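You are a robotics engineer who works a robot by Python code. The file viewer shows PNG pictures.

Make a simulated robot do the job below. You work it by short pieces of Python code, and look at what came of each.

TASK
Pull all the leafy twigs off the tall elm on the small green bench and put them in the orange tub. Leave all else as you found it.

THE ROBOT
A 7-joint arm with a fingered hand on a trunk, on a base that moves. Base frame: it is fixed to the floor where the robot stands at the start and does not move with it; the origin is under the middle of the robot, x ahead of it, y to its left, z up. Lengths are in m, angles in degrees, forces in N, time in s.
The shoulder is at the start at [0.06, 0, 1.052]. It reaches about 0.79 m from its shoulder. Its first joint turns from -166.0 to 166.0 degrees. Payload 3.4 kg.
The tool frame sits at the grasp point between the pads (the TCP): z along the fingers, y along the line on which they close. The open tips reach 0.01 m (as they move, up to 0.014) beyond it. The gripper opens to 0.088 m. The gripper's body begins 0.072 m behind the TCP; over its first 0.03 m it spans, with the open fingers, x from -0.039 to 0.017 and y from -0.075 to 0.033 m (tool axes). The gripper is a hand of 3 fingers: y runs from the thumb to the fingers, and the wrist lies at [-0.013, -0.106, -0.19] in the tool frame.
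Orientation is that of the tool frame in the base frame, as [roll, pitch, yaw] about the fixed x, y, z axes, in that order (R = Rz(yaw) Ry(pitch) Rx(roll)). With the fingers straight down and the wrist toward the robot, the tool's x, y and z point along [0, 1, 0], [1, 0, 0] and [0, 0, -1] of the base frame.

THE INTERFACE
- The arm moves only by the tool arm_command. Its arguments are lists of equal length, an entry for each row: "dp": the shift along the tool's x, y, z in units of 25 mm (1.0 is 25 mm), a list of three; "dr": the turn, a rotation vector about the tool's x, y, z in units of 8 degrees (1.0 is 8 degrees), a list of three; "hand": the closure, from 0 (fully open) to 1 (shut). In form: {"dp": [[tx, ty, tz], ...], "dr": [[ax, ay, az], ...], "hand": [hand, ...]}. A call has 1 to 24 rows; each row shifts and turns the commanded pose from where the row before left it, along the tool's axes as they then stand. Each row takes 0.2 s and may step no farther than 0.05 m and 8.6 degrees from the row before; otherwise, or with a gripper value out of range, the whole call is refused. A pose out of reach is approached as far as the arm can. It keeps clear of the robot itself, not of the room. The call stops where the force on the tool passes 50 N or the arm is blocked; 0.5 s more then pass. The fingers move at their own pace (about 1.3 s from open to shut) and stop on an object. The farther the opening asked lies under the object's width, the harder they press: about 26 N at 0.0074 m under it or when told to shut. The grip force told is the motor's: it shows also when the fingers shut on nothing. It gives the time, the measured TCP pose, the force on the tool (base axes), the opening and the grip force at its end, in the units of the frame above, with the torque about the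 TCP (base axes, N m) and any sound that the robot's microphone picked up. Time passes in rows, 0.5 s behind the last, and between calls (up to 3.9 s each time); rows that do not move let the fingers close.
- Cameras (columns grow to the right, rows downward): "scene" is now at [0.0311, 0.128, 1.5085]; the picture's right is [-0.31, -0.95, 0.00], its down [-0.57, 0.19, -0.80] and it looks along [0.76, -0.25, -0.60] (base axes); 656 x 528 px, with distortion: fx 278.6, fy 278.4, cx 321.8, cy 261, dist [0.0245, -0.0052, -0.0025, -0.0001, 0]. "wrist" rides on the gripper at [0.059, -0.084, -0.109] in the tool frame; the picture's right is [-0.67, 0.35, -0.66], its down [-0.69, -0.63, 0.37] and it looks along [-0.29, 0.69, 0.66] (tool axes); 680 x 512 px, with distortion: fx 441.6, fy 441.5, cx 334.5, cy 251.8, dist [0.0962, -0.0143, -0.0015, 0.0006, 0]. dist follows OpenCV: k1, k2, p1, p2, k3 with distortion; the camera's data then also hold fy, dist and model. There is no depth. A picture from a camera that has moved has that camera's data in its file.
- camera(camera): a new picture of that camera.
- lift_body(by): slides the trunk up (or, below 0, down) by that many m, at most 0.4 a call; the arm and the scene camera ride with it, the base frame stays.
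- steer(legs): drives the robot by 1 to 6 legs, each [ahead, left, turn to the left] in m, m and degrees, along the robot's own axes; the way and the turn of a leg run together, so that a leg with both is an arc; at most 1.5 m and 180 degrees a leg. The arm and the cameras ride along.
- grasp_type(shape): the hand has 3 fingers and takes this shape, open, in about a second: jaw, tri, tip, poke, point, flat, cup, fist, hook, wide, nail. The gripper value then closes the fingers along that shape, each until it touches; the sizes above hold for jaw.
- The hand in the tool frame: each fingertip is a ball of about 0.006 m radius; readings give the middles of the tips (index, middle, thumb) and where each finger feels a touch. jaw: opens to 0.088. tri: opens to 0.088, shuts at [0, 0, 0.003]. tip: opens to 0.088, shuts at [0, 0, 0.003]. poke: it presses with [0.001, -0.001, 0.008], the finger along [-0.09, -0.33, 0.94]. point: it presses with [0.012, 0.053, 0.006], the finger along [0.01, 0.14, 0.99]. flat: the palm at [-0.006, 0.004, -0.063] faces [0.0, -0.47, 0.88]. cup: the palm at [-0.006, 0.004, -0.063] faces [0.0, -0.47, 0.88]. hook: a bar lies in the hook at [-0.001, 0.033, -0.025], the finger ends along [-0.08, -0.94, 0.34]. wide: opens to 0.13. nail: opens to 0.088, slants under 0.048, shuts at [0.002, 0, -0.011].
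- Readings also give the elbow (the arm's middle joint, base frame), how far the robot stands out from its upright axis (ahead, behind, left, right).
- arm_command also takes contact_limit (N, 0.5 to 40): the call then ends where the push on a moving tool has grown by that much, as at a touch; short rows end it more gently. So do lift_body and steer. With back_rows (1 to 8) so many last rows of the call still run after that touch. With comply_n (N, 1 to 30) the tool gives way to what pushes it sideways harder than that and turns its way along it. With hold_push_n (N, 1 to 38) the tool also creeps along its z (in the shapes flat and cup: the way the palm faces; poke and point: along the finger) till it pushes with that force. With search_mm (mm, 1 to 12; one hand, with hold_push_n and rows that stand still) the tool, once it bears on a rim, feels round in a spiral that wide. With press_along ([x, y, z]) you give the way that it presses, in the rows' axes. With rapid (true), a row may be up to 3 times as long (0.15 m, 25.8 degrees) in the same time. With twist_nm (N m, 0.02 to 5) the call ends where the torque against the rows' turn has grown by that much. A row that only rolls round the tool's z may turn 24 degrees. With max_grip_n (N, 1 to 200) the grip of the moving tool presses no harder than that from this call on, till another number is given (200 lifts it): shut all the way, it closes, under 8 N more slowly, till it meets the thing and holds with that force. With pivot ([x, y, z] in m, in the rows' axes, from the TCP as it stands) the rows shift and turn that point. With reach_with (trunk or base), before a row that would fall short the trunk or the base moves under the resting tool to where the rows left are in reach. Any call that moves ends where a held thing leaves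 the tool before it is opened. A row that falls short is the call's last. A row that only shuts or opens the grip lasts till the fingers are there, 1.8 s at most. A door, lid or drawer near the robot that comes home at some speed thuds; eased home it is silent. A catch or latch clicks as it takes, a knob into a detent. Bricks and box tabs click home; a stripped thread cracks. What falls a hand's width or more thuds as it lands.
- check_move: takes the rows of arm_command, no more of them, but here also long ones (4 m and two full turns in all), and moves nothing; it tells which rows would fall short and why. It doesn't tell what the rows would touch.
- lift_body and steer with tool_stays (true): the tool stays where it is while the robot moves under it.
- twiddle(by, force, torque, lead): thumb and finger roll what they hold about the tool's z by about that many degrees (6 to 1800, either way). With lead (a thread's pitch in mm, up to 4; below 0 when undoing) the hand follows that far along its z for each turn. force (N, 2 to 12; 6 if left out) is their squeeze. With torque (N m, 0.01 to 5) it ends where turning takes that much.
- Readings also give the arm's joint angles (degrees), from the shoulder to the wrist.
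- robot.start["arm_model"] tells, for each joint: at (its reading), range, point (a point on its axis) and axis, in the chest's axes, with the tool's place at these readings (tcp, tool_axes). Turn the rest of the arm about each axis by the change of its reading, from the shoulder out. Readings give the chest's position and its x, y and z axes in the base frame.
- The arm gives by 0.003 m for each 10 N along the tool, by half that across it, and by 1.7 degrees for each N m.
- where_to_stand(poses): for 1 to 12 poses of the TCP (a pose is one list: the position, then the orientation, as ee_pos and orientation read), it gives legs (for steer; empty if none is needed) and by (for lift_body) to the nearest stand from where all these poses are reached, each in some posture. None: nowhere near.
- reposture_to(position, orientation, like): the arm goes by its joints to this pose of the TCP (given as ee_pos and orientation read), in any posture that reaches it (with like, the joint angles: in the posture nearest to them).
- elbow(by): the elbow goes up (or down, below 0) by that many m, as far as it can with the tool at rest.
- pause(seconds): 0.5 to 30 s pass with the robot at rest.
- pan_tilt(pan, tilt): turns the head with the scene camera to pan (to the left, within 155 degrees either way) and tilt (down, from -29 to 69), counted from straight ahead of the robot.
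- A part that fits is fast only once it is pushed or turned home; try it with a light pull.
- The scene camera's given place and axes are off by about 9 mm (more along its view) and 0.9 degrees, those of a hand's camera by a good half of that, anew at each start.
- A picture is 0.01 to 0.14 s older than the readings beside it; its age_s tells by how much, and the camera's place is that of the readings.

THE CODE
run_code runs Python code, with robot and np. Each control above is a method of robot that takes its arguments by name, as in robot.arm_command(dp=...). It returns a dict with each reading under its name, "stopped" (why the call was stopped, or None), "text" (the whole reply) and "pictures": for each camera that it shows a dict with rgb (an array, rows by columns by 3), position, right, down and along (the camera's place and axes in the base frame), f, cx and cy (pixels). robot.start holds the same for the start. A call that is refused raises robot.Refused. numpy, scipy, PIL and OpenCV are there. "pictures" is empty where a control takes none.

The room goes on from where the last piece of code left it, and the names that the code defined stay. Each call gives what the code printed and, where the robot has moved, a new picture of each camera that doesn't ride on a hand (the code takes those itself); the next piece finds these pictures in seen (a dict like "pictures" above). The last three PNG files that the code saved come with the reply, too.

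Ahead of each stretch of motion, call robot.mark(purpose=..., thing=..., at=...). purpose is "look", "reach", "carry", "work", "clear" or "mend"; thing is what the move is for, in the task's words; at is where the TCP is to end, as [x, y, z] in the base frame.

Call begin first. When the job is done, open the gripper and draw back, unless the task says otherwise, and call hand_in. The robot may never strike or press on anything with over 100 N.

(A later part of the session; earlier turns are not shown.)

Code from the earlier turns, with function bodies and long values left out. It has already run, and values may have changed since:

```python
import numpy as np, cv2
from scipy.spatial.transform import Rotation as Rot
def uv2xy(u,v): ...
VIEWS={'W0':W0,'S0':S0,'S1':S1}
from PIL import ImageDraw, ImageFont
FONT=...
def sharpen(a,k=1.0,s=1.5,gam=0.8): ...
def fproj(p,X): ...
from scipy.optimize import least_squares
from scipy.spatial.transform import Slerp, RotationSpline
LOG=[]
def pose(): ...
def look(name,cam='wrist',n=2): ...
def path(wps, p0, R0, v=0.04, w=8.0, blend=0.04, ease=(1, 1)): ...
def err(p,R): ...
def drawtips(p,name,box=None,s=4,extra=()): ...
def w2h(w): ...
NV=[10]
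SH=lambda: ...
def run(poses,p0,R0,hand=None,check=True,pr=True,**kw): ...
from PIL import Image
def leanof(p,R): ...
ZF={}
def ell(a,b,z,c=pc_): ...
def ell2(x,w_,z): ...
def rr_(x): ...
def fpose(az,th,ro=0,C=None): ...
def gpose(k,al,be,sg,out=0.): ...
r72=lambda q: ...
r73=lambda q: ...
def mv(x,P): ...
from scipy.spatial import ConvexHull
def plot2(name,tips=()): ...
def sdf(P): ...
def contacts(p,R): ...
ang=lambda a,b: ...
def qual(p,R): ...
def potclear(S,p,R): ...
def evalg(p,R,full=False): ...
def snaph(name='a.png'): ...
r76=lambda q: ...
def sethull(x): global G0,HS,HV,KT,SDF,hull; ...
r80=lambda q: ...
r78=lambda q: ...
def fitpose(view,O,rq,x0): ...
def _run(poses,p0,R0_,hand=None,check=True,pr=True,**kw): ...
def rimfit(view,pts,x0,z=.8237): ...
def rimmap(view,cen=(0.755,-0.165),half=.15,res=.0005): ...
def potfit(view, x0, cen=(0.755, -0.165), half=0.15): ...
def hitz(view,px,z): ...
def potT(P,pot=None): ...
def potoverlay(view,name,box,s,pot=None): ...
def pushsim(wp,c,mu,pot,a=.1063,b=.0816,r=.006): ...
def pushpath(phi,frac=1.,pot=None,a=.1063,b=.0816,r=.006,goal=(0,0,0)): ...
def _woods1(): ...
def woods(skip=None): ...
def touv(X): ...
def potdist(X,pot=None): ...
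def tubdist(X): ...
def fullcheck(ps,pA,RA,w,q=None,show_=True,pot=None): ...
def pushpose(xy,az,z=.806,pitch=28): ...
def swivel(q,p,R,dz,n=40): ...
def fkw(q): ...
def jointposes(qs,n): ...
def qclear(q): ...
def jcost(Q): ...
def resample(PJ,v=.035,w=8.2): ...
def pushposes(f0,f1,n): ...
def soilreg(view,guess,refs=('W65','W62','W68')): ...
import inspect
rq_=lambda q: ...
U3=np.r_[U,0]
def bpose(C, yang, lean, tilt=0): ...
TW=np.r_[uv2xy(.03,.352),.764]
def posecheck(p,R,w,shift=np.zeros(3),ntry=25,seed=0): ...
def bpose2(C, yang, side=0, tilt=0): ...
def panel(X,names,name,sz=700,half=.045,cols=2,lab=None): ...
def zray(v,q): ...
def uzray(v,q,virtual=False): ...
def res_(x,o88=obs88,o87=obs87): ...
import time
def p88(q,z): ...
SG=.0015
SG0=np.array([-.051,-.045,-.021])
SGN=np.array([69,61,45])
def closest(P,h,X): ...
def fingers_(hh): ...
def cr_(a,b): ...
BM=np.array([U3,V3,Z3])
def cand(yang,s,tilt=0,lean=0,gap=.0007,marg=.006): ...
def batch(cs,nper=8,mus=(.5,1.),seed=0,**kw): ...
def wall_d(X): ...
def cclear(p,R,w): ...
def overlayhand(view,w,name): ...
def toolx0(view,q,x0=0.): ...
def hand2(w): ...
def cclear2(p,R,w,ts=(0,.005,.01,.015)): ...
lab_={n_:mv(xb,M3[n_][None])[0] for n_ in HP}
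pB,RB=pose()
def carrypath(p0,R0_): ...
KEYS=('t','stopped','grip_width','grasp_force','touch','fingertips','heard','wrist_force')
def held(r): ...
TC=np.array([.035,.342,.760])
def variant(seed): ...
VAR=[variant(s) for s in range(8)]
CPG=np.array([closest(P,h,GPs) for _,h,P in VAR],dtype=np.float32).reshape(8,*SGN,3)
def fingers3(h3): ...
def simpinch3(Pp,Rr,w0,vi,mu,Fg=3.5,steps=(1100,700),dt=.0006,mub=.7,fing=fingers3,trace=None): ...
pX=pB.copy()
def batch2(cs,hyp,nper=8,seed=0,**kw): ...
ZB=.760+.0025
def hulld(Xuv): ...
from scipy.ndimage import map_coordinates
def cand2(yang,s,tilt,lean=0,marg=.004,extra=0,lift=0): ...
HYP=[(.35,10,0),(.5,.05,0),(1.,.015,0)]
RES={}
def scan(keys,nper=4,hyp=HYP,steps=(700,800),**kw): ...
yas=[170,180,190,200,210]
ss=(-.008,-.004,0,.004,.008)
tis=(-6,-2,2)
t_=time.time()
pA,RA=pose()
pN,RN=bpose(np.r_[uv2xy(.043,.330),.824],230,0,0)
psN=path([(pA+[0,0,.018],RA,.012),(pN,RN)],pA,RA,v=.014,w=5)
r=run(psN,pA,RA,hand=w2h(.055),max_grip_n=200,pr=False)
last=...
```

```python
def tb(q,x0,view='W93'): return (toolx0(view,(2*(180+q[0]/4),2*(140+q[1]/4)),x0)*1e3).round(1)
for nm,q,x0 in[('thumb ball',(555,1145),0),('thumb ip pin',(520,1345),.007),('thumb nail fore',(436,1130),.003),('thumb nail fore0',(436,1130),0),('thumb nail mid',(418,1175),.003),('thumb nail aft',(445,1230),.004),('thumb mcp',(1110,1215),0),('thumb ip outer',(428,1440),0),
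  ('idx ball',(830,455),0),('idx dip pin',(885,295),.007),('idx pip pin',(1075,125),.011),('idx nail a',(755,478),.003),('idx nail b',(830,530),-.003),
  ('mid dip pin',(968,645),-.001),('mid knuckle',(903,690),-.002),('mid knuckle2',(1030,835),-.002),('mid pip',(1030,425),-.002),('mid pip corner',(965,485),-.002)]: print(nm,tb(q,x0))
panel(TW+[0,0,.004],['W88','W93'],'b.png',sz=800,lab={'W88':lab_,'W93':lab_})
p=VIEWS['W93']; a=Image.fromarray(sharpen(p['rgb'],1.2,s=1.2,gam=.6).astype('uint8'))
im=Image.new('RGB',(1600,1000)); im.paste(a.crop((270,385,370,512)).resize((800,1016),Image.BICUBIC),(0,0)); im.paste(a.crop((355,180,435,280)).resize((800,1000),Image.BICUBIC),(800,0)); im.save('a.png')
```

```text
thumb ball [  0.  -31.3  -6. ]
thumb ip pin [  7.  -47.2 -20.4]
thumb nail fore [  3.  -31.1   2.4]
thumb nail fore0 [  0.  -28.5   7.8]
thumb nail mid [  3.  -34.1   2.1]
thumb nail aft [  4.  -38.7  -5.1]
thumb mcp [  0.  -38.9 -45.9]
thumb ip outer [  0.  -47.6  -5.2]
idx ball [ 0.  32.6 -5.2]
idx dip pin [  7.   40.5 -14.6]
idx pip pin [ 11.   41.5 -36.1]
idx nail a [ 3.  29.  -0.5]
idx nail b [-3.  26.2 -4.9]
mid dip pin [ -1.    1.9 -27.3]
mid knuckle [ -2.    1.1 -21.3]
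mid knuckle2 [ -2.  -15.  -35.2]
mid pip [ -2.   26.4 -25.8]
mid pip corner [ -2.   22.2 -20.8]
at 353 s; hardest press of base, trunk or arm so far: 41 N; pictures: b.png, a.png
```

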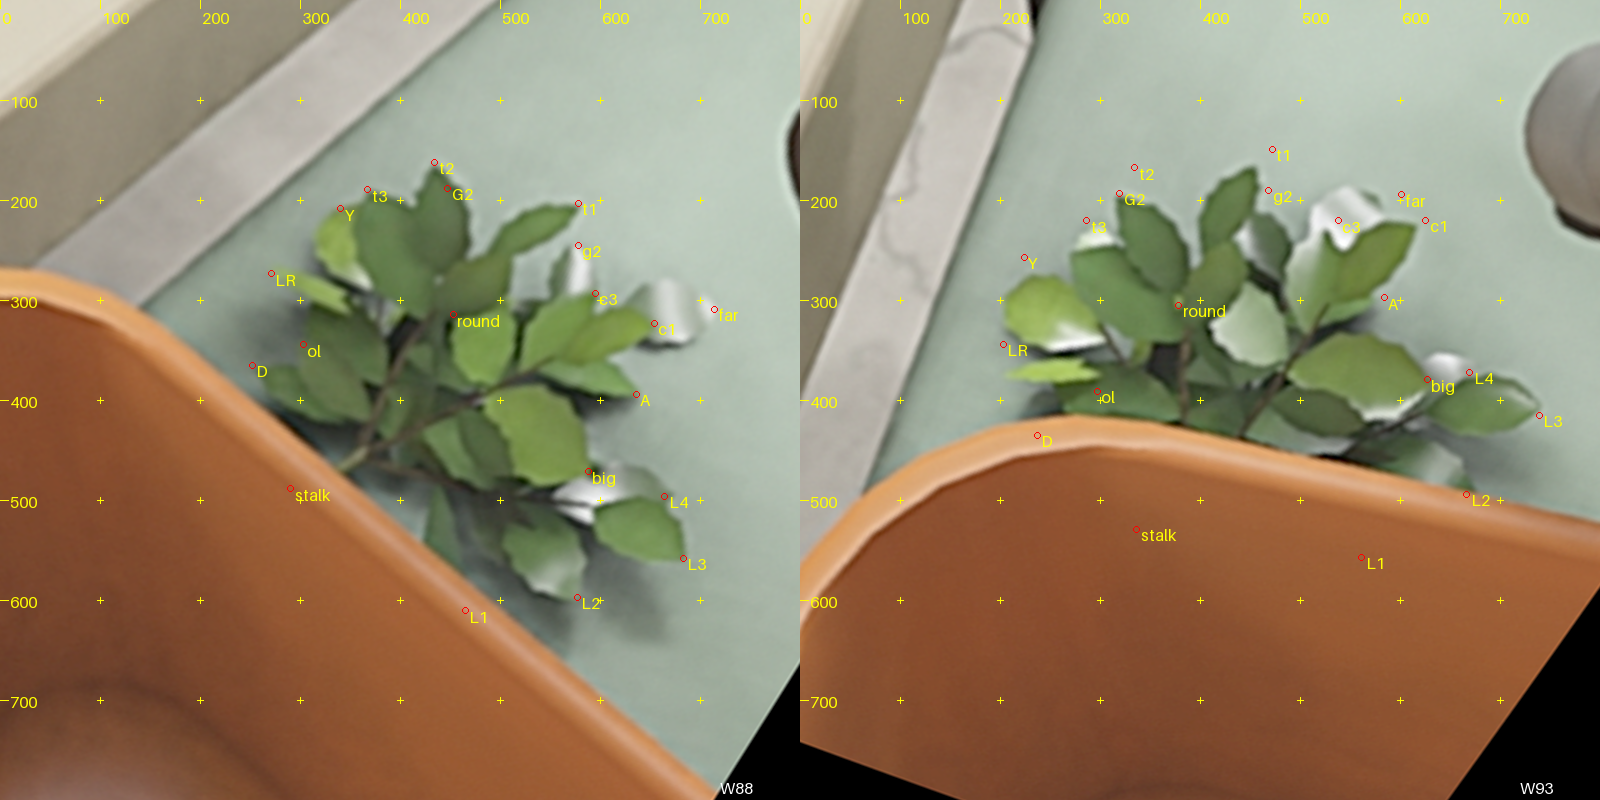

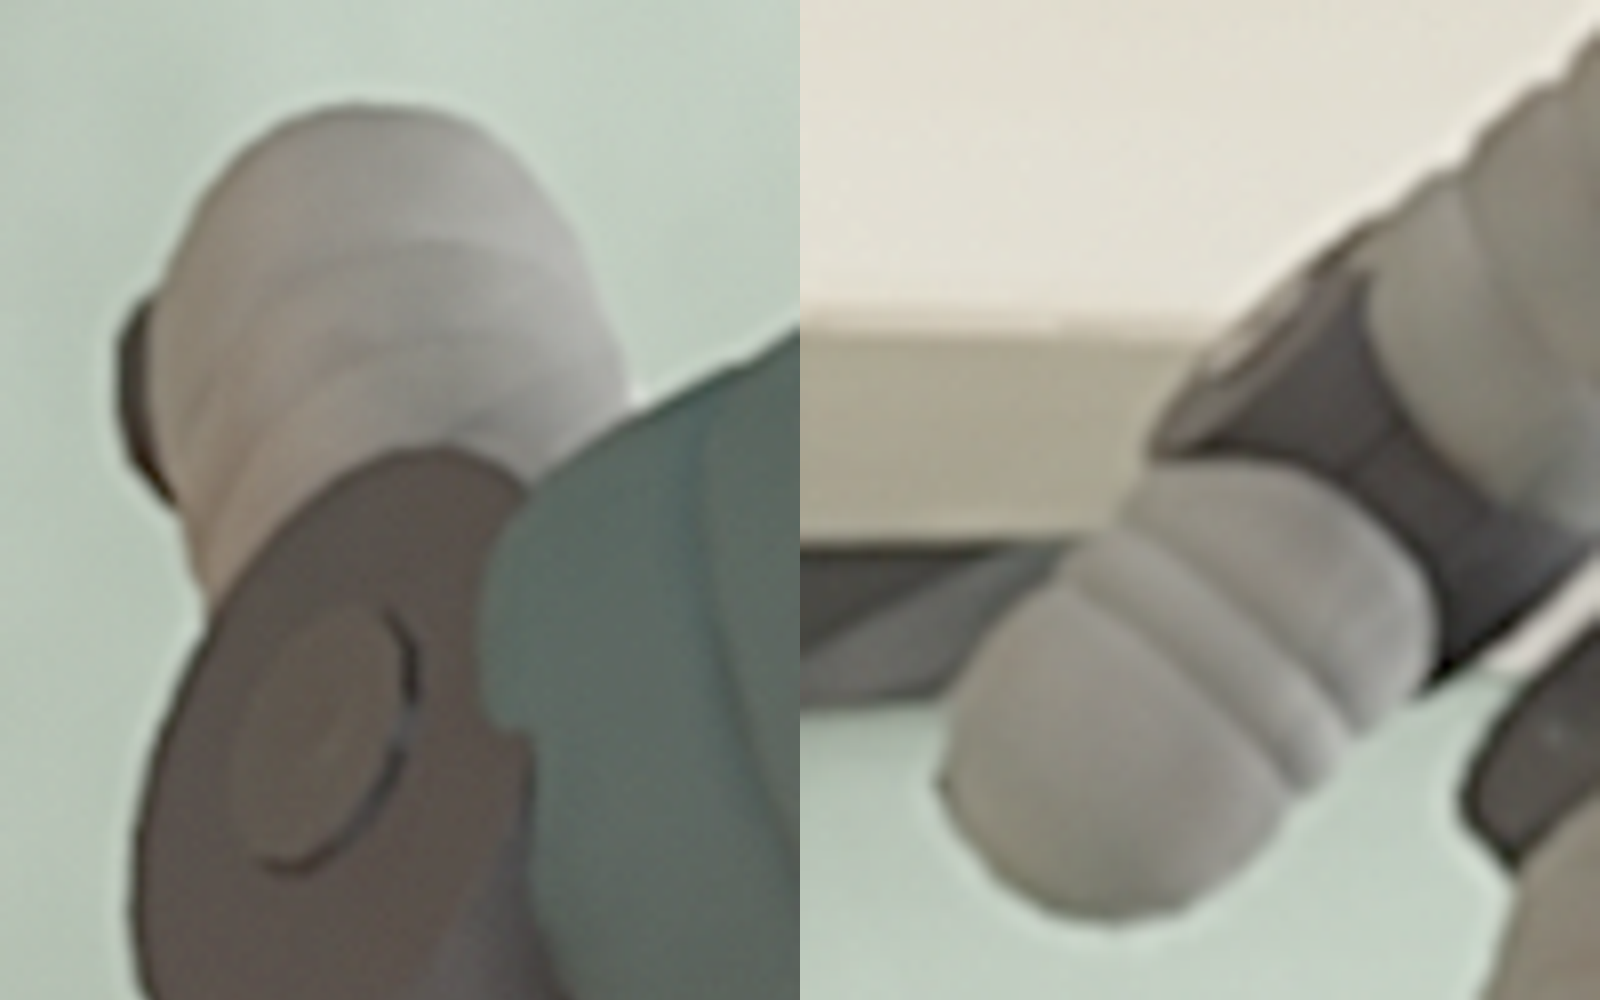

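```python
src=inspect.getsource(fingers3).replace('def fingers3','def fingers4').replace('rad+=list(.006+.0015*fr)','rad+=list(.0066+.001*fr)'); exec(src); fingers3_old=fingers3; fingers3=fingers4
hyp=[(mu,tc,dz) for mu in(.45,.6,.8,1.) for tc in(2.,) for dz in(.0012,.0025,.0035)]
o=batch2([(pX,RB,.064)],hyp,nper=24,steps=(600,700),fing=fingers4)
for i,h_ in enumerate(hyp):
    mvd=np.linalg.norm(o['x'][0,i][:,:2],axis=1)*1e3; f=~o['ok'][0,i]
    print(h_,'ok',o['ok'][0,i].sum(),'unmoved fails',(f&(mvd<4)).sum(),'h',np.median(o['h'][0,i],0).round(4),'n',(np.median(o['n'][0,i],0)*1e3).round().astype(int).tolist(),'Fz',np.median(o['Fz'][0,i]).round(1))
HYP=[(.4,1.,0),(.55,1.,0),(.75,1.,0)]
yas=list(range(170,271,10)); tis=(-26,-18,-11,-5,0,6)
t_=time.time(); scan([(ya,s,ti) for ya in yas for ti in tis for s in(-.003,.003)],nper=4,hyp=HYP,steps=(900,700),fing=fingers4); print(time.time()-t_)
print('    ',tis)
for ya in yas: print('%3d'%ya,' | '.join(' '.join('%s'%''.join(map(str,RES[(ya,s,ti)][1])) for s in(-.003,.003)) for ti in tis))
```

```text
(0.45, 2.0, 0.0012) ok 13 unmoved fails 3 h [0.0319 0.0285 0.0285] n [[1, -5, 1], [0, 0, 0], [0, 5, 1]] Fz 0.5
(0.45, 2.0, 0.0025) ok 3 unmoved fails 16 h [0.0312 0.0277 0.0277] n [[1, -5, 2], [2, -5, 2], [-1, 4, 3]] Fz 1.2
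(0.45, 2.0, 0.0035) ok 2 unmoved fails 19 h [0.0307 0.0272 0.0272] n [[1, -4, 2], [2, -5, 2], [-1, 4, 3]] Fz 2.1
(0.6, 2.0, 0.0012) ok 21 unmoved fails 2 h [0.032  0.0291 0.0291] n [[2, -5, 2], [0, 0, 0], [0, 5, 0]] Fz 0.2
(0.6, 2.0, 0.0025) ok 11 unmoved fails 6 h [0.0314 0.0282 0.0282] n [[1, -4, 2], [0, 0, 0], [-1, 4, 1]] Fz 0.3
(0.6, 2.0, 0.0035) ok 3 unmoved fails 14 h [0.0308 0.0275 0.0275] n [[1, -4, 2], [2, -5, 2], [-1, 4, 3]] Fz 1.2
(0.8, 2.0, 0.0012) ok 23 unmoved fails 1 h [0.0319 0.029  0.029 ] n [[1, -5, 2], [0, 0, 0], [0, 5, 0]] Fz 0.0
(0.8, 2.0, 0.0025) ok 15 unmoved fails 4 h [0.0316 0.0284 0.0284] n [[1, -4, 2], [0, 0, 0], [-1, 4, 1]] Fz 0.2
(0.8, 2.0, 0.0035) ok 9 unmoved fails 10 h [0.031  0.0277 0.0277] n [[1, -4, 2], [2, -5, 2], [-1, 4, 2]] Fz 0.2
(1.0, 2.0, 0.0012) ok 24 unmoved fails 0 h [0.0321 0.0291 0.0291] n [[1, -5, 2], [0, 0, 0], [0, 5, 1]] Fz 0.0
(1.0, 2.0, 0.0025) ok 18 unmoved fails 2 h [0.0316 0.0282 0.0282] n [[1, -4, 2], [0, 0, 0], [-1, 4, 2]] Fz 0.2
(1.0, 2.0, 0.0035) ok 12 unmoved fails 5 h [0.031  0.0278 0.0278] n [[1, -4, 2], [2, -5, 1], [-1, 4, 2]] Fz 0.2
27.051231861114502
     (-26, -18, -11, -5, 0, 6)
170 000 000 | 000 000 | 023 000 | 334 014 | 244 044 | 003 001
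180 000 000 | 000 000 | 044 034 | 144 144 | 344 044 | 000 000
190 000 000 | 000 000 | 034 024 | 144 334 | 344 024 | 000 000
200 000 000 | 000 000 | 034 044 | 044 034 | 044 244 | 000 000
210 000 000 | 000 000 | 001 244 | 134 034 | 344 024 | 000 000
220 000 000 | 000 000 | 000 011 | 000 044 | 010 144 | 000 000
230 000 000 | 000 000 | 000 000 | 000 000 | 000 011 | 000 000
240 000 000 | 000 000 | 000 000 | 001 000 | 001 000 | 001 001
250 000 000 | 000 000 | 000 000 | 001 000 | 013 001 | 001 001
260 000 000 | 000 000 | 001 001 | 012 001 | 123 013 | 003 002
270 000 000 | 000 000 | 001 001 | 012 012 | 024 013 | 013 003
at 353 s; hardest press of base, trunk or arm so far: 41 N; pictures: none, as the robot has not moved
```

```python
o93={'t1':(455,167),'t2':(320,198),'t3':(273,251),'c1':(616,225),'L3':(741,412),'L2':(668,490),'LR':(206,376),'big':(628,378),'far':(585,197)}
C_=np.r_[uv2xy(.035,.342),.765]
def mv6(x,P): return (P-C_)@Rot.from_rotvec(x[3:]).as_matrix().T+C_+x[:3]
P_=np.array([lab_[k] for k in o93]); Q_=np.array(list(o93.values()))
s3=least_squares(lambda a:(fproj(ZF['W93'],mv6(np.r_[a[:2],0,0,0,a[2]],P_))-Q_).ravel(),np.zeros(3),x_scale=[.001,.001,.03]); print(s3.x[:2]*1e3,np.degrees(s3.x[2]),s3.fun.reshape(-1,2).round())
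s6=least_squares(lambda a:(fproj(ZF['W93'],mv6(a,P_))-Q_).ravel(),np.zeros(6),x_scale=[.001]*3+[.03]*3); print(s6.x[:3]*1e3,np.degrees(s6.x[3:]),s6.fun.reshape(-1,2).round())
XM=np.r_[s3.x[:2],0,0,0,s3.x[2]]; RM=Rot.from_rotvec(XM[3:]).as_matrix()
def toreal(p,R): return mv6(XM,p[None])[0],RM@R
def hand3(w):
    S=hand2(w); S=S[2:]; hh=w/2+.006
    return np.vstack([S,[[.006,hh+.004,-.002,.006],[-.0095,hh+.004,-.002,.006]]])
def cclear3(p,R,w,ts=(0,.005,.01,.02,.03)):
    S=hand3(w); m=[1,1]
    for t in ts:
        a,b=wall_d(S[:,:3]@R.T+p+[0,0,t]); m=[min(m[0],(a-S[:,3]).min()),min(m[1],(b-S[:,3]).min())]
    return m[0],m[1],np.linalg.norm(p-R@np.array([.013,.106,.19])-SH())
HYP=[(.42,1.,0),(.55,1.,0),(.55,1.,.001)]
yas=[196,204,212,220]; ss=(-.002,.002,.006); tis=(-10,-6,-3,0)
t_=time.time(); scan([(ya,s,ti,0,.003) for ya in yas for ti in tis for s in ss],nper=16,hyp=HYP,steps=(800,700),fing=fingers4); print(time.time()-t_)
for ti in tis:
    print('tilt',ti,ss)
    for ya in yas:
        print('%3d'%ya,' | '.join('%2d %2d %2d'%tuple(RES[(ya,s,ti,0,.003)][1])+' r%2d'%RES[(ya,s,ti,0,.003)][3]+' c%3d,%3d'%tuple(np.array(cclear3(*toreal(*RES[(ya,s,ti,0,.003)][4][:2]),RES[(ya,s,ti,0,.003)][4][2])[:2])*1e3) for s in ss))
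```

```text
[ 0.7291 -1.8609] 4.647697256642047 [[ -1.  -4.]
 [ -1.  -7.]
 [  2.  -3.]
 [  1.  -0.]
 [  1.  -1.]
 [  9.   5.]
 [-11.   1.]
 [  2.   6.]
 [ -4.   1.]]
[ 0.2258 -0.5633 -2.2517] [ 1.415  -1.3619  4.0113] [[-0. -2.]
 [ 1. -3.]
 [ 4. -0.]
 [-4.  0.]
 [-2. -4.]
 [ 6.  2.]
 [-2.  1.]
 [-2.  4.]
 [ 0.  1.]]
38.05407118797302
tilt -10 (-0.002, 0.002, 0.006)
196  1 14 11 r 4 c 10,  7 |  0 10  6 r 9 c 14,  7 |  0  7  3 r16 c 17,  8
204  6 12 11 r 3 c  5,  6 |  0 12 12 r 3 c  9,  7 |  0  8  9 r 7 c 13,  9
212  1  4  1 r 9 c  1,  7 |  5 11  8 r 3 c  4,  9 |  1  6  5 r 9 c  8, 11
220  0  0  0 r 9 c -3,  9 |  0  2  0 r 9 c  0, 11 |  0  2  2 r 8 c  2, 14
tilt -6 (-0.002, 0.002, 0.006)
196  1 14 14 r 3 c 11,  4 |  0 12 11 r17 c 15,  3 |  0  3  3 r17 c 19,  4
204  8 13 12 r 4 c  7,  3 |  1 12 13 r 6 c 11,  4 |  0  7  7 r31 c 14,  6
212  2  5  1 r11 c  3,  5 |  6 15 11 r 5 c  6,  6 |  1  6  6 r15 c 10,  8
220  0  0  0 r11 c  0,  6 |  2  4  1 r 9 c  2,  9 |  0  2  2 r12 c  5, 11
tilt -3 (-0.002, 0.002, 0.006)
196  2 14 14 r 7 c 12,  1 |  0 11 12 r19 c 16,  1 |  0  1  2 r16 c 20,  2
204  9 13 13 r 6 c  8,  1 |  1 12 12 r 9 c 12,  2 |  0  9  9 r31 c 15,  4
212  6  6  4 r10 c  5,  2 |  6 14 12 r 7 c  8,  4 |  5  7  6 r24 c 11,  7
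220  0  1  0 r11 c  1,  5 |  3  4  2 r11 c  4,  7 |  0  3  3 r14 c  7, 10
tilt 0 (-0.002, 0.002, 0.006)
196  5 14 14 r10 c 13,  0 |  7 11 12 r26 c 16,  0 |  0  1  2 r16 c 20,  0
204  6 14 14 r10 c  9, -1 |  4 12 12 r17 c 13,  0 |  3  9 10 r31 c 17,  1
212  9  9  6 r13 c  6,  0 |  7 10 12 r12 c 10,  2 |  5  8  9 r30 c 13,  5
220  0  2  0 r11 c  3,  3 |  5  6  5 r12 c  6,  5 |  1  3  4 r19 c  9,  8
at 353 s; hardest press of base, trunk or arm so far: 41 N; pictures: none, as the robot has not moved
```

```python
HYP=[(.42,1.,-.0005),(.55,1.,-.0005),(.75,1.,0)]
keys=[(ya,s,ti,le,.003) for ya,s in((200,-.004),(200,-.002),(204,-.002),(204,0),(208,-.001),(208,.001),(212,.002)) for ti in(-8,-4) for le in(-5,0,5)]
t_=time.time(); scan(keys,nper=24,hyp=HYP,steps=(700,700),fing=fingers4); print(time.time()-t_)
for k in sorted(keys,key=lambda k:-RES[k][0])[:22]:
    c=RES[k][4]; print(k,RES[k][1],'w %.0f rot %.0f'%(RES[k][2]*1e3,RES[k][3]),'w0 %.0f'%(c[2]*1e3),np.round(np.array(cclear3(*toreal(*c[:2]),c[2]))*1e3))
k=max(keys,key=lambda k:RES[k][0]); o=batch2([RES[k][4]],HYP,nper=24,steps=(700,700),fing=fingers4)
for i in range(3):
    f=~o['ok'][0,i]; print(HYP[i],[(j%8,(o['x'][0,i,j]*1e3).round().astype(int).tolist(),int(o['rot'][0,i,j])) for j in np.where(f)[0]])
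print((o['n'][0,1,:8]*1e3).round().astype(int).tolist(),(o['h'][0,1,:8]*1e3).round().tolist())
```

```text
40.83118009567261
(200, -0.004, -8, 5, 0.003) [12 23 24] w 47 rot 2 w0 59 [ 12.   5. 496.]
(200, -0.004, -8, 0, 0.003) [12 22 24] w 48 rot 3 w0 59 [  7.   5. 503.]
(200, -0.004, -4, -5, 0.003) [13 21 24] w 48 rot 4 w0 61 [  4.   2. 521.]
(204, -0.002, -8, -5, 0.003) [13 21 24] w 47 rot 3 w0 59 [  2.   5. 516.]
(204, -0.002, -4, 0, 0.003) [13 21 24] w 48 rot 5 w0 62 [  8.   2. 515.]
(200, -0.004, -4, 0, 0.003) [12 21 24] w 48 rot 4 w0 61 [  8.   2. 512.]
(200, -0.004, -4, 5, 0.003) [11 22 24] w 48 rot 4 w0 61 [ 13.   2. 505.]
(204, -0.002, -4, -5, 0.003) [12 21 24] w 48 rot 5 w0 62 [  4.   2. 525.]
(204, -0.002, -4, 5, 0.003) [12 21 24] w 48 rot 6 w0 62 [ 13.   3. 507.]
(204, -0.002, -8, 0, 0.003) [12 20 24] w 47 rot 3 w0 59 [  7.   5. 507.]
(212, 0.002, -4, 5, 0.003) [12 20 24] w 45 rot 6 w0 61 [ 11.   6. 512.]
(208, -0.001, -4, -5, 0.003) [10 21 24] w 46 rot 8 w0 62 [  3.   3. 530.]
(208, 0.001, -8, 5, 0.003) [10 21 24] w 45 rot 5 w0 59 [ 11.   7. 501.]
(212, 0.002, -4, 0, 0.003) [11 20 24] w 45 rot 7 w0 61 [  8.   5. 522.]
(200, -0.004, -8, -5, 0.003) [11 19 24] w 47 rot 4 w0 58 [  3.   5. 511.]
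(208, -0.001, -4, 0, 0.003) [10 20 24] w 46 rot 9 w0 62 [  7.   3. 519.]
(208, -0.001, -4, 5, 0.003) [10 20 24] w 46 rot 9 w0 62 [ 12.   4. 510.]
(208, 0.001, -8, -5, 0.003) [ 9 21 24] w 45 rot 4 w0 60 [  3.   6. 520.]
(208, 0.001, -8, 0, 0.003) [ 9 21 24] w 45 rot 5 w0 59 [  7.   7. 510.]
(212, 0.002, -4, -5, 0.003) [11 19 24] w 44 rot 7 w0 62 [  4.   5. 534.]
(200, -0.002, -8, 0, 0.003) [ 8 21 24] w 48 rot 2 w0 59 [  9.   5. 502.]
(204, -0.002, -8, 5, 0.003) [ 9 20 24] w 47 rot 4 w0 59 [ 11.   6. 498.]
(0.42, 1.0, -0.0005) [(np.int64(0), [-2, 0, 23], 13), (np.int64(2), [-10, -2, 14], 27), (np.int64(4), [-10, -4, 14], 31), (np.int64(6), [-4, -1, 0], 2), (np.int64(0), [-1, 1, 22], 15), (np.int64(2), [-13, -3, 14], 27), (np.int64(4), [-12, -4, 13], 28), (np.int64(5), [-7, 2, 1], 7), (np.int64(6), [-2, -1, 0], 3), (np.int64(2), [-11, 2, 12], 24), (np.int64(3), [3, 3, 30], 25), (np.int64(6), [-2, -1, 0], 2)]
(0.55, 1.0, -0.0005) [(np.int64(6), [-4, -1, 0], 1)]
(0.75, 1.0, 0) []
[[[-2, -4, 2], [1, -4, 2], [-1, 5, -1]], [[-2, -5, 2], [1, -5, 2], [0, 5, -1]], [[-3, -4, 2], [2, -4, 2], [-1, 5, -1]], [[-2, -4, 2], [2, -4, 2], [0, 5, -1]], [[-2, -5, 2], [1, -4, 2], [0, 5, -1]], [[-2, -5, 1], [1, -5, 2], [-1, 5, 0]], [[-3, -4, 3], [1, -4, 2], [-1, 5, 0]], [[-2, -5, 2], [0, -5, 2], [-1, 5, 0]]] [[31.0, 31.0, 31.0], [31.0, 31.0, 31.0], [30.0, 32.0, 30.0], [29.0, 30.0, 29.0], [31.0, 33.0, 31.0], [31.0, 31.0, 31.0], [29.0, 31.0, 29.0], [30.0, 31.0, 30.0]]
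at 353 s; hardest press of base, trunk or arm so far: 41 N; pictures: none, as the robot has not moved
```

```python
kG=(200,-.004,-8,5,.003); c=RES[kG][4]; pG,RG=toreal(*c[:2]); pG=pG-[0,0,.0015]; wG=c[2]; yh=RG[:,1]*[1,1,0]; yh/=np.linalg.norm(yh)
W1=.068; p1=pG-RG[:,1]*.0035; L_,rad=fingers4(np.full((1,3),W1/2+.006)); p1[2]+=.7605-((L_[0]@RG.T+p1)[:,2]-rad).min()
print(touv(pG[None]),touv(p1[None]),cclear3(p1,RG,W1))
pA,RA=pose(); pP=p1+[0,0,.03]
psP=path([(pP+[0,0,.014]+U3*.002,Slerp([0,1],Rot.from_matrix([RA,RG]))(.8).as_matrix(),.01),(pP,RG)],pA,RA,v=.012,w=6)
a_,_=fullcheck(psP+[(p1,RG)],pA,RA,W1)
ws=np.interp(np.arange(len(psP)),[0,3],[.078,W1-.0015])
cc=[np.round(np.array(cclear3(p_,R_,w_+.006,ts=(0,))[:2])*1e3).astype(int).tolist() for (p_,R_),w_ in zip(psP,ws)]; print(cc)
if a_[:,0].min()>.02 and np.min(cc)>=1:
    robot.mark(purpose='mend',thing='fallen leafy twig on the bench',at=pG.tolist())
    last=robot.grasp_type(shape='jaw'); LOG.append(last); HAND=0.; print(last['shape'],last['grip_width'])
    pA,RA=pose(); r=run(psP,pA,RA,hand=[w2h(w_) for w_ in ws],pr=False,contact_limit=4); print({k:last.get(k) for k in KEYS},err(pP,RG))
    n='W%d'%NV[0]; NV[0]+=1; p=look(n,n=6); print(n); drawtips(p,'a.png',(0,0,680,512),2)
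    lab2={k:mv6(XM,v[None])[0] for k,v in lab_.items()}
    panel(TW+[0,0,.004],['W93',n],'b.png',sz=800,lab={'W93':lab2,n:lab2})
```

```text
[[0.0378 0.3497 0.7758]] [[0.0411 0.3507 0.7756]] (np.float64(0.010249785779607147), np.float64(0.003986442451658823), np.float64(0.49354732244329386))
rows 9 min mm wood/pot/tub/bench/wall/handle [ 32.  75.  17.   4. 119. 147.] ikerr 0.0002
   [100 109  19  61 120 159] [-33  75 -35  54  -3  46  80] [0.4  0.36 1.14]
   [ 98 111  19  60 119 158] [-34  73 -35  57  -4  41  79] [0.41 0.36 1.15]
   [ 94 115  18  58 119 158] [-36  72 -35  63  -5  35  77] [0.41 0.37 1.16]
   [ 87 117  18  56 119 159] [-37  70 -35  68  -7  27  74] [0.42 0.37 1.17]
   [ 78 112  17  53 121 160] [-38  68 -35  72  -8  20  72] [0.42 0.37 1.17]
   [ 65 106  17  49 125 162] [-38  67 -34  76 -10  13  69] [0.42 0.37 1.18]
   [ 53  99  17  43 129 162] [-37  67 -34  78 -11   7  67] [0.42 0.37 1.18]
   [ 43  93  18  36 133 163] [-37  68 -33  79 -12   3  66] [0.42 0.37 1.18]
   [ 35  83  19  19 135 155] [-37  71 -34  78 -12   1  67] [0.42 0.37 1.16]
   [ 32  75  17   4 135 147] [-37  74 -34  76 -11   1  68] [0.41 0.37 1.15]
[[6, 26], [7, 25], [8, 24], [9, 24], [9, 22], [9, 20], [10, 13], [12, 10]]
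jaw 0.0844
{'t': 356.2, 'stopped': None, 'grip_width': 0.0691, 'grasp_force': 0.0, 'touch': None, 'fingertips': [[0.0049, 0.0393, 0.0028], [-0.0094, 0.0402, 0.0019], [0.0, -0.0418, 0.0037]], 'heard': None, 'wrist_force': [-0.8, -1.0, -0.5]} (array([-1.6,  0.1,  0.9]), array([ 0.2,  0. , -0.3]))
W94
at 356 s; hardest press of base, trunk or arm so far: 41 N; pictures: scene, a.png, b.png
```

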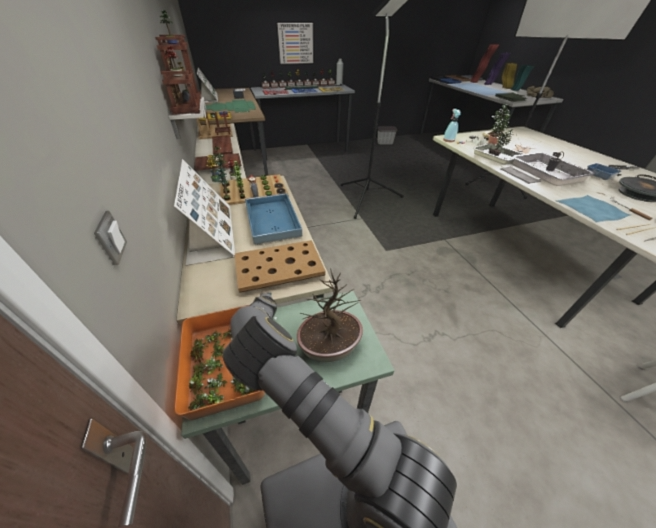

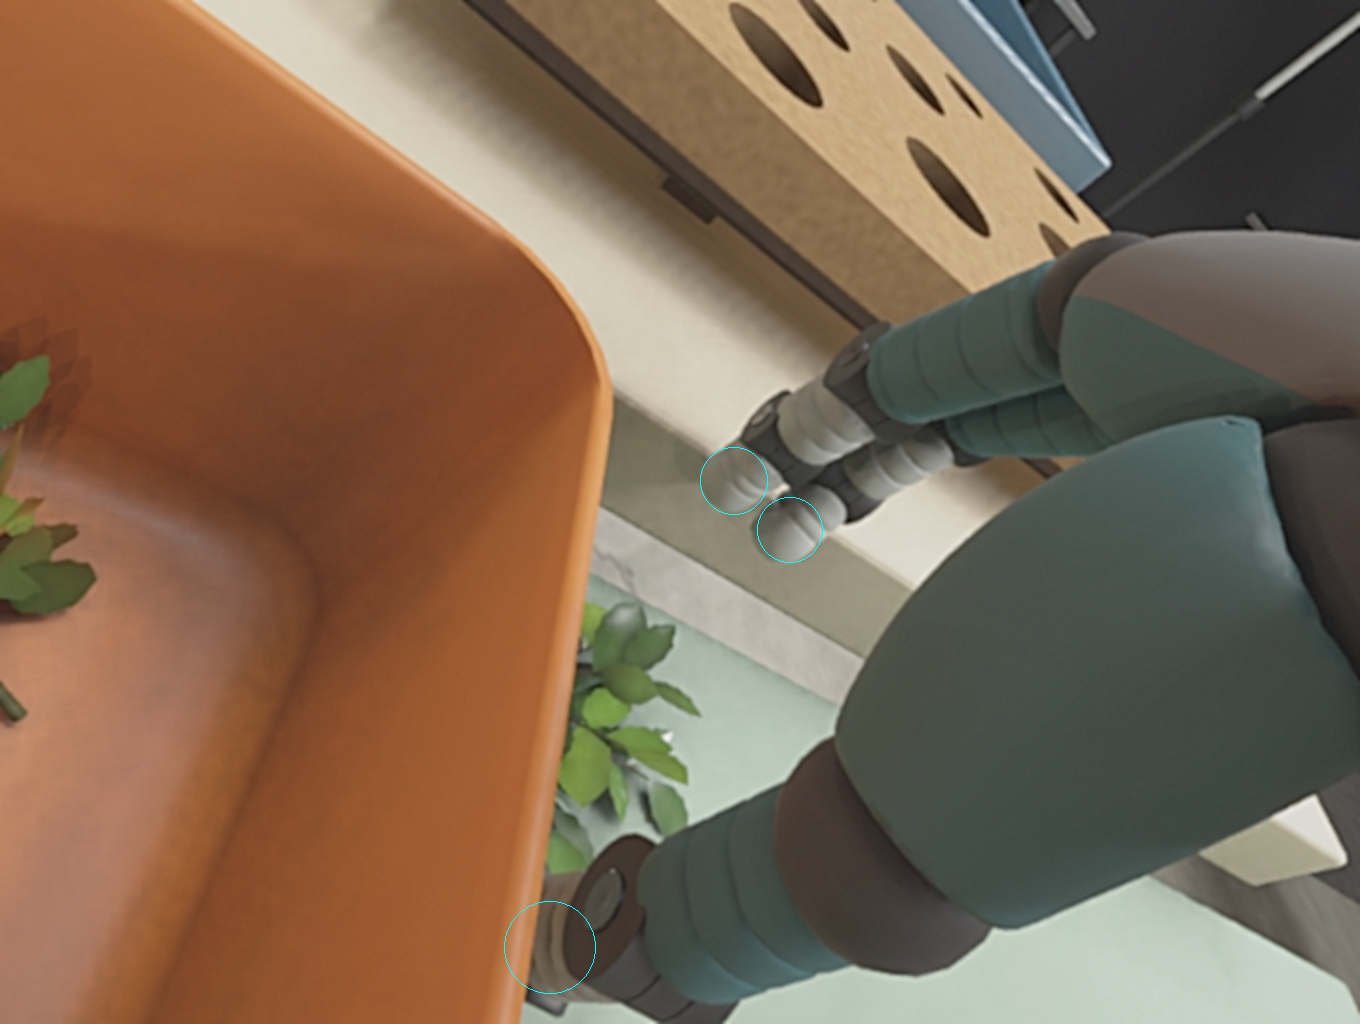

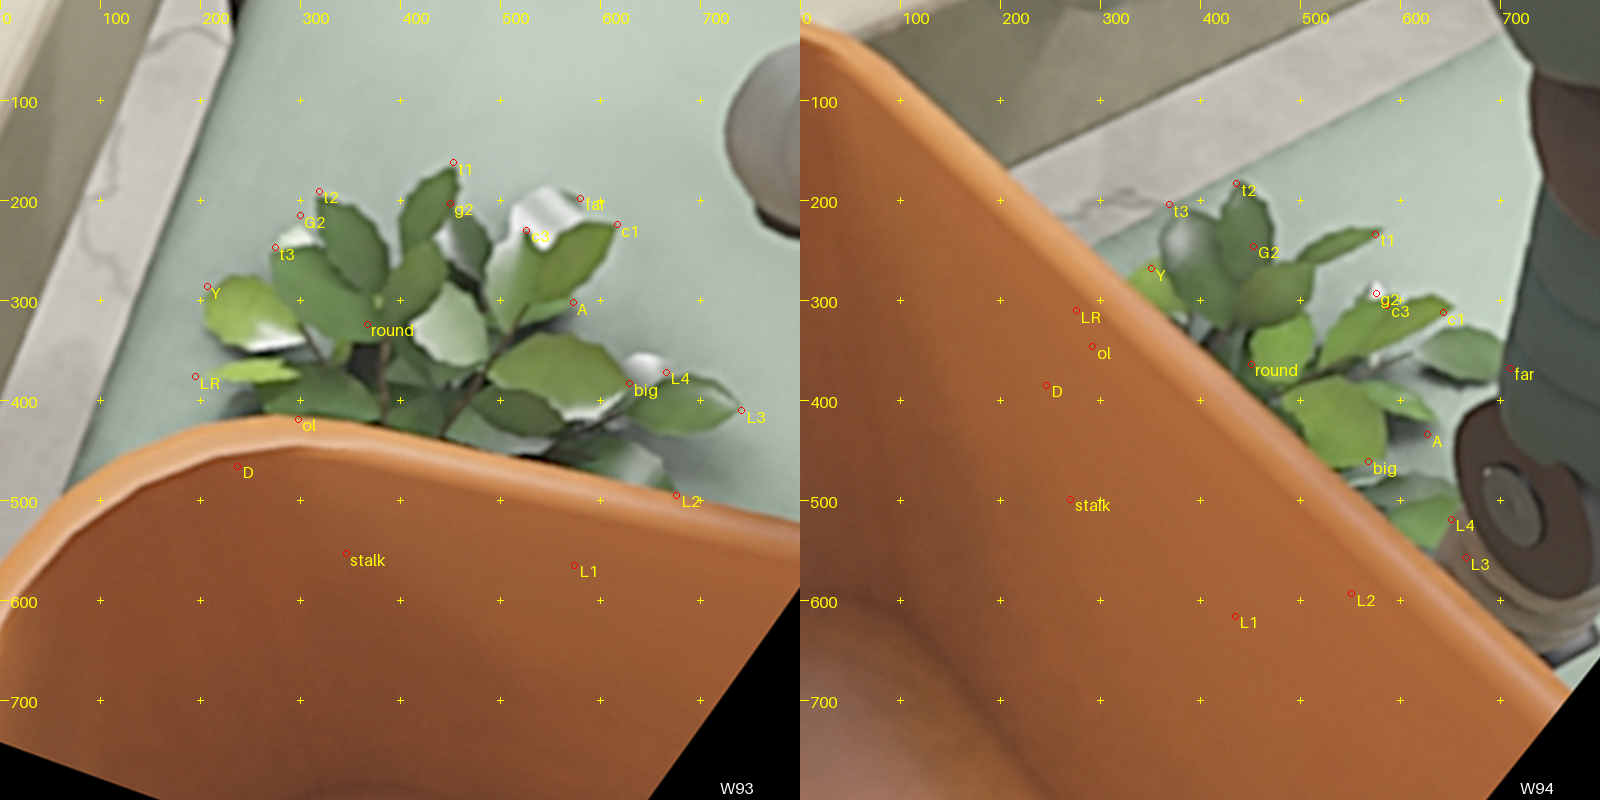

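```python
print('slab',[touv(hitz('W94',q,.796)[None])[0].round(4).tolist() for q in((312,199),(452,294))],'rim',[touv(hitz('W94',q,.826)[None])[0].round(4).tolist() for q in((298,270),(266,480))])
pA,RA=pose(); print(last['joint angles'])
def plan2(name,poses):
    im=Image.new('RGB',(1300,1000),'white'); d=ImageDraw.Draw(im); f_=lambda q:((q[0]+.03)*10000,(q[1]-.295)*10000)
    Q={k:touv(v[None])[0] for k,v in lab2.items()}; A=np.array(list(Q.values())); h=ConvexHull(A)
    for sx,eq in zip(h.simplices,h.equations): d.line([f_(A[i]) for i in np.r_[sx,sx[0]]],fill='green' if eq[2]>0 else 'violet',width=2 if eq[2]>0 else 1)
    for k,q in Q.items(): d.text(f_(q),'%s %.0f'%(k,(q[2]-.76)*1e3),fill='black',font=FONT)
    d.line([f_((-.0135,.29)),f_((-.0135,.4))],fill='brown',width=3); d.line([f_((-.006,.29)),f_((-.006,.4))],fill='gray'); d.line([f_((.02,.382)),f_((.1,.382))],fill='orange',width=3)
    for (p_,R_,w_),col in zip(poses,('blue','red')):
        L_,rad=fingers4(np.full((1,3),w_/2+.006)); X=touv(L_[0]@R_.T+p_)
        for i in(0,6,8,14,16,23):
            x,y=f_(X[i]); r_=rad[i]*1e4; d.ellipse([x-r_,y-r_,x+r_,y+r_],outline=col,width=2 if i%8==0 else 1)
            if i%8==0: d.text((x-10,y-8),'%.0f'%((X[i,2]-.76)*1e3),fill=col,font=FONT)
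    im.save(name)
plan2('a.png',[(p1,RG,.069),(pG,RG,.051)])
```

```text
slab [[-0.0165, 0.3613, 0.796], [-0.0143, 0.2804, 0.796]] rim [[0.0505, 0.3807, 0.826], [0.0928, 0.3808, 0.826]]
[-35.7, 67.9, -32.4, 78.7, -12.5, 1.9, 64.8]
at 356 s; hardest press of base, trunk or arm so far: 41 N; pictures: a.png
```

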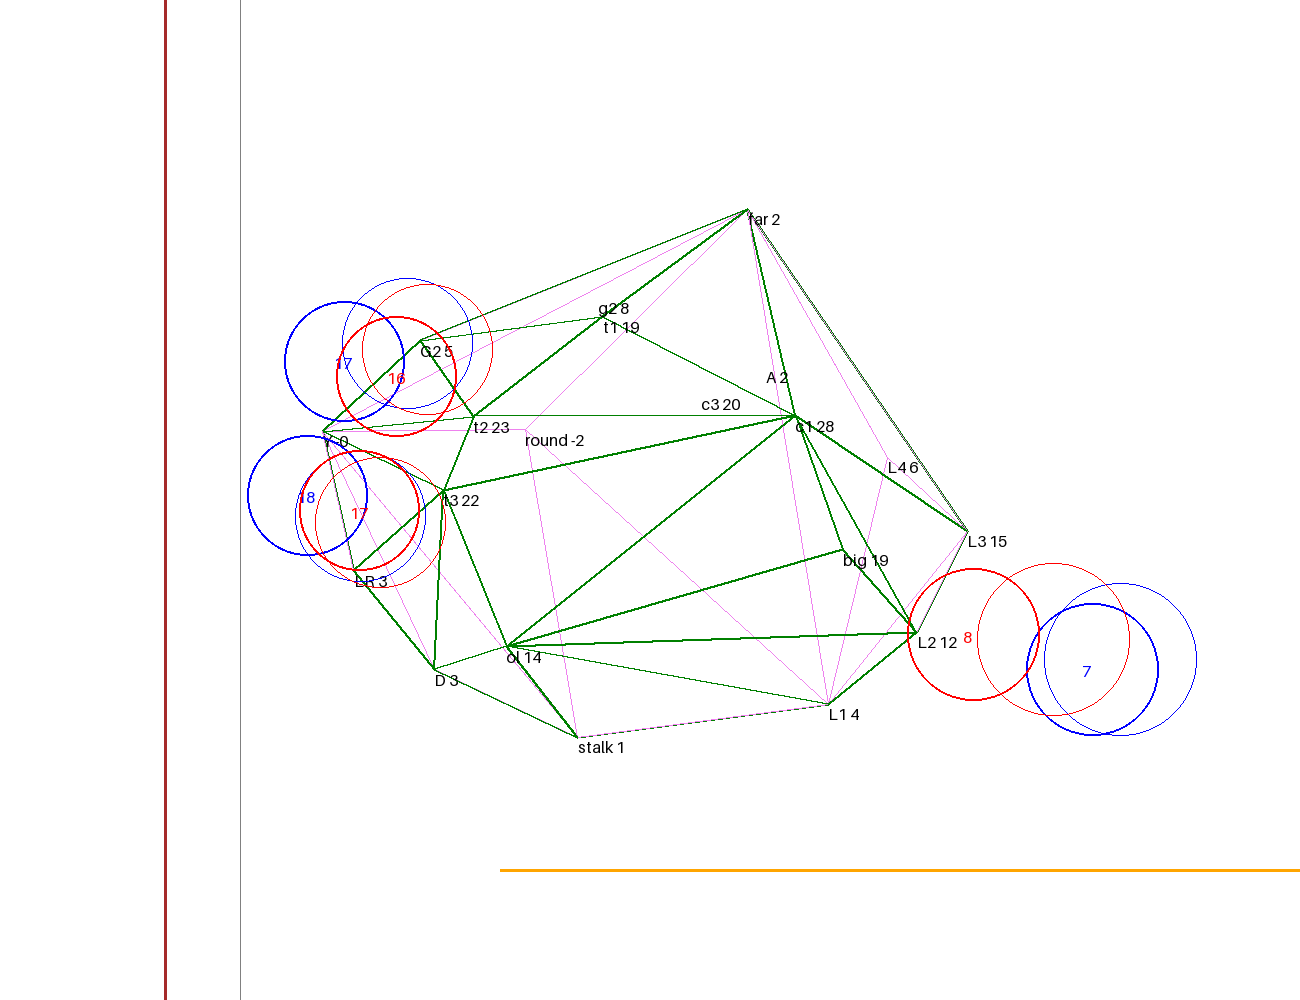

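```python
HYP=[(.36,1.,-.0015),(.45,1.,-.0015),(.55,1.,-.001)]
keys=[(ya,s,ti,le,.003) for ya,s in((197,-.005),(200,-.004),(200,-.003),(203,-.003)) for ti in(-5,-8,-11,-14) for le in(5,)]
t_=time.time(); scan(keys,nper=48,hyp=HYP,steps=(700,700),fing=fingers4); print(time.time()-t_)
for k in keys:
    c=RES[k][4]; print(k,RES[k][1],'w %.0f rot %.0f'%(RES[k][2]*1e3,RES[k][3]),'w0 %.0f'%(c[2]*1e3),np.round(np.array(cclear3(*toreal(*c[:2]),c[2]))*1e3))
```

```text
33.659308433532715
(197, -0.005, -5, 5, 0.003) [10 27 39] w 28 rot 13 w0 61 [ 13.   2. 501.]
(197, -0.005, -8, 5, 0.003) [10 29 38] w 25 rot 8 w0 60 [ 12.   4. 494.]
(197, -0.005, -11, 5, 0.003) [ 8 31 37] w 21 rot 5 w0 58 [ 11.   7. 488.]
(197, -0.005, -14, 5, 0.003) [ 5 26 34] w 17 rot 4 w0 57 [ 11.   9. 482.]
(200, -0.004, -5, 5, 0.003) [ 6 38 42] w 45 rot 11 w0 61 [ 13.   3. 502.]
(200, -0.004, -8, 5, 0.003) [ 6 39 41] w 45 rot 6 w0 59 [ 12.   5. 496.]
(200, -0.004, -11, 5, 0.003) [ 6 38 42] w 44 rot 4 w0 58 [ 10.   7. 490.]
(200, -0.004, -14, 5, 0.003) [ 2 20 29] w 18 rot 4 w0 56 [  9.   9. 485.]
(200, -0.003, -5, 5, 0.003) [ 7 34 42] w 44 rot 11 w0 61 [ 13.   3. 502.]
(200, -0.003, -8, 5, 0.003) [ 6 34 42] w 45 rot 7 w0 59 [ 12.   6. 495.]
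(200, -0.003, -11, 5, 0.003) [ 6 31 42] w 43 rot 4 w0 57 [ 11.   8. 489.]
(200, -0.003, -14, 5, 0.003) [ 0 13 26] w 17 rot 11 w0 56 [ 10.  10. 484.]
(203, -0.003, -5, 5, 0.003) [ 6 35 42] w 44 rot 10 w0 60 [ 12.   3. 504.]
(203, -0.003, -8, 5, 0.003) [ 4 35 41] w 45 rot 7 w0 59 [ 11.   6. 498.]
(203, -0.003, -11, 5, 0.003) [ 1 33 41] w 44 rot 6 w0 57 [  9.   8. 492.]
(203, -0.003, -14, 5, 0.003) [ 0 15 28] w 18 rot 6 w0 56 [  8.  10. 487.]
at 356 s; hardest press of base, trunk or arm so far: 41 N; pictures: none, as the robot has not moved
```

```python
pA,RA=pose()
dxy=np.r_[(pA-p1)[:2],0]
tg=[(.6,.0275),(.2,.022),(0,.016),(0,.011),(0,.0065),(0,.0035),(0,.0015),(0,.0005),(0,-.0003),(0,-.0011),(0,-.0019),(0,-.0027)]
psD=[(p1+dxy*a+[0,0,h],RG) for a,h in tg]
robot.mark(purpose='mend',thing='fallen leafy twig on the bench',at=p1.tolist())
r=run(psD,pA,RA,contact_limit=2,pr=False); print({k:last.get(k) for k in KEYS+('torque',)},err(p1,RG))
pB,RB=pose(); print(touv(pB[None]),touv(np.array(last['fingertips'])@RB.T+pB).round(4))
n='W%d'%NV[0]; NV[0]+=1; p=look(n,n=4); print(n)
drawtips(p,'a.png',(0,0,680,512),2)
panel(TW+[0,0,.004],[n],'b.png',sz=800,cols=1,lab={n:lab2})
```

```text
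{'t': 359.3, 'stopped': "stopped in row 12: the force on the tool changed by as much as was asked; the commanded pose now lies on the row's line, as far along as the tool got", 'grip_width': 0.0691, 'grasp_force': 0.0, 'touch': [None, None, [-0.0039, -0.045, 0.0085]], 'fingertips': [[0.0049, 0.0393, 0.0028], [-0.0094, 0.0402, 0.0019], [0.0, -0.0418, 0.0037]], 'heard': None, 'wrist_force': [-1.2, -0.6, 1.3], 'torque': [0.0, -0.05, 0.01]} (array([-0.5, -1.3,  0.1]), array([0.2, 0. , 0.2]))
[[0.0425 0.3505 0.7753]] [[0.0034 0.3445 0.7783]
 [0.0065 0.3304 0.778 ]
 [0.0817 0.3623 0.766 ]]
W95
at 359 s; hardest press of base, trunk or arm so far: 41 N; pictures: scene, a.png, b.png
```

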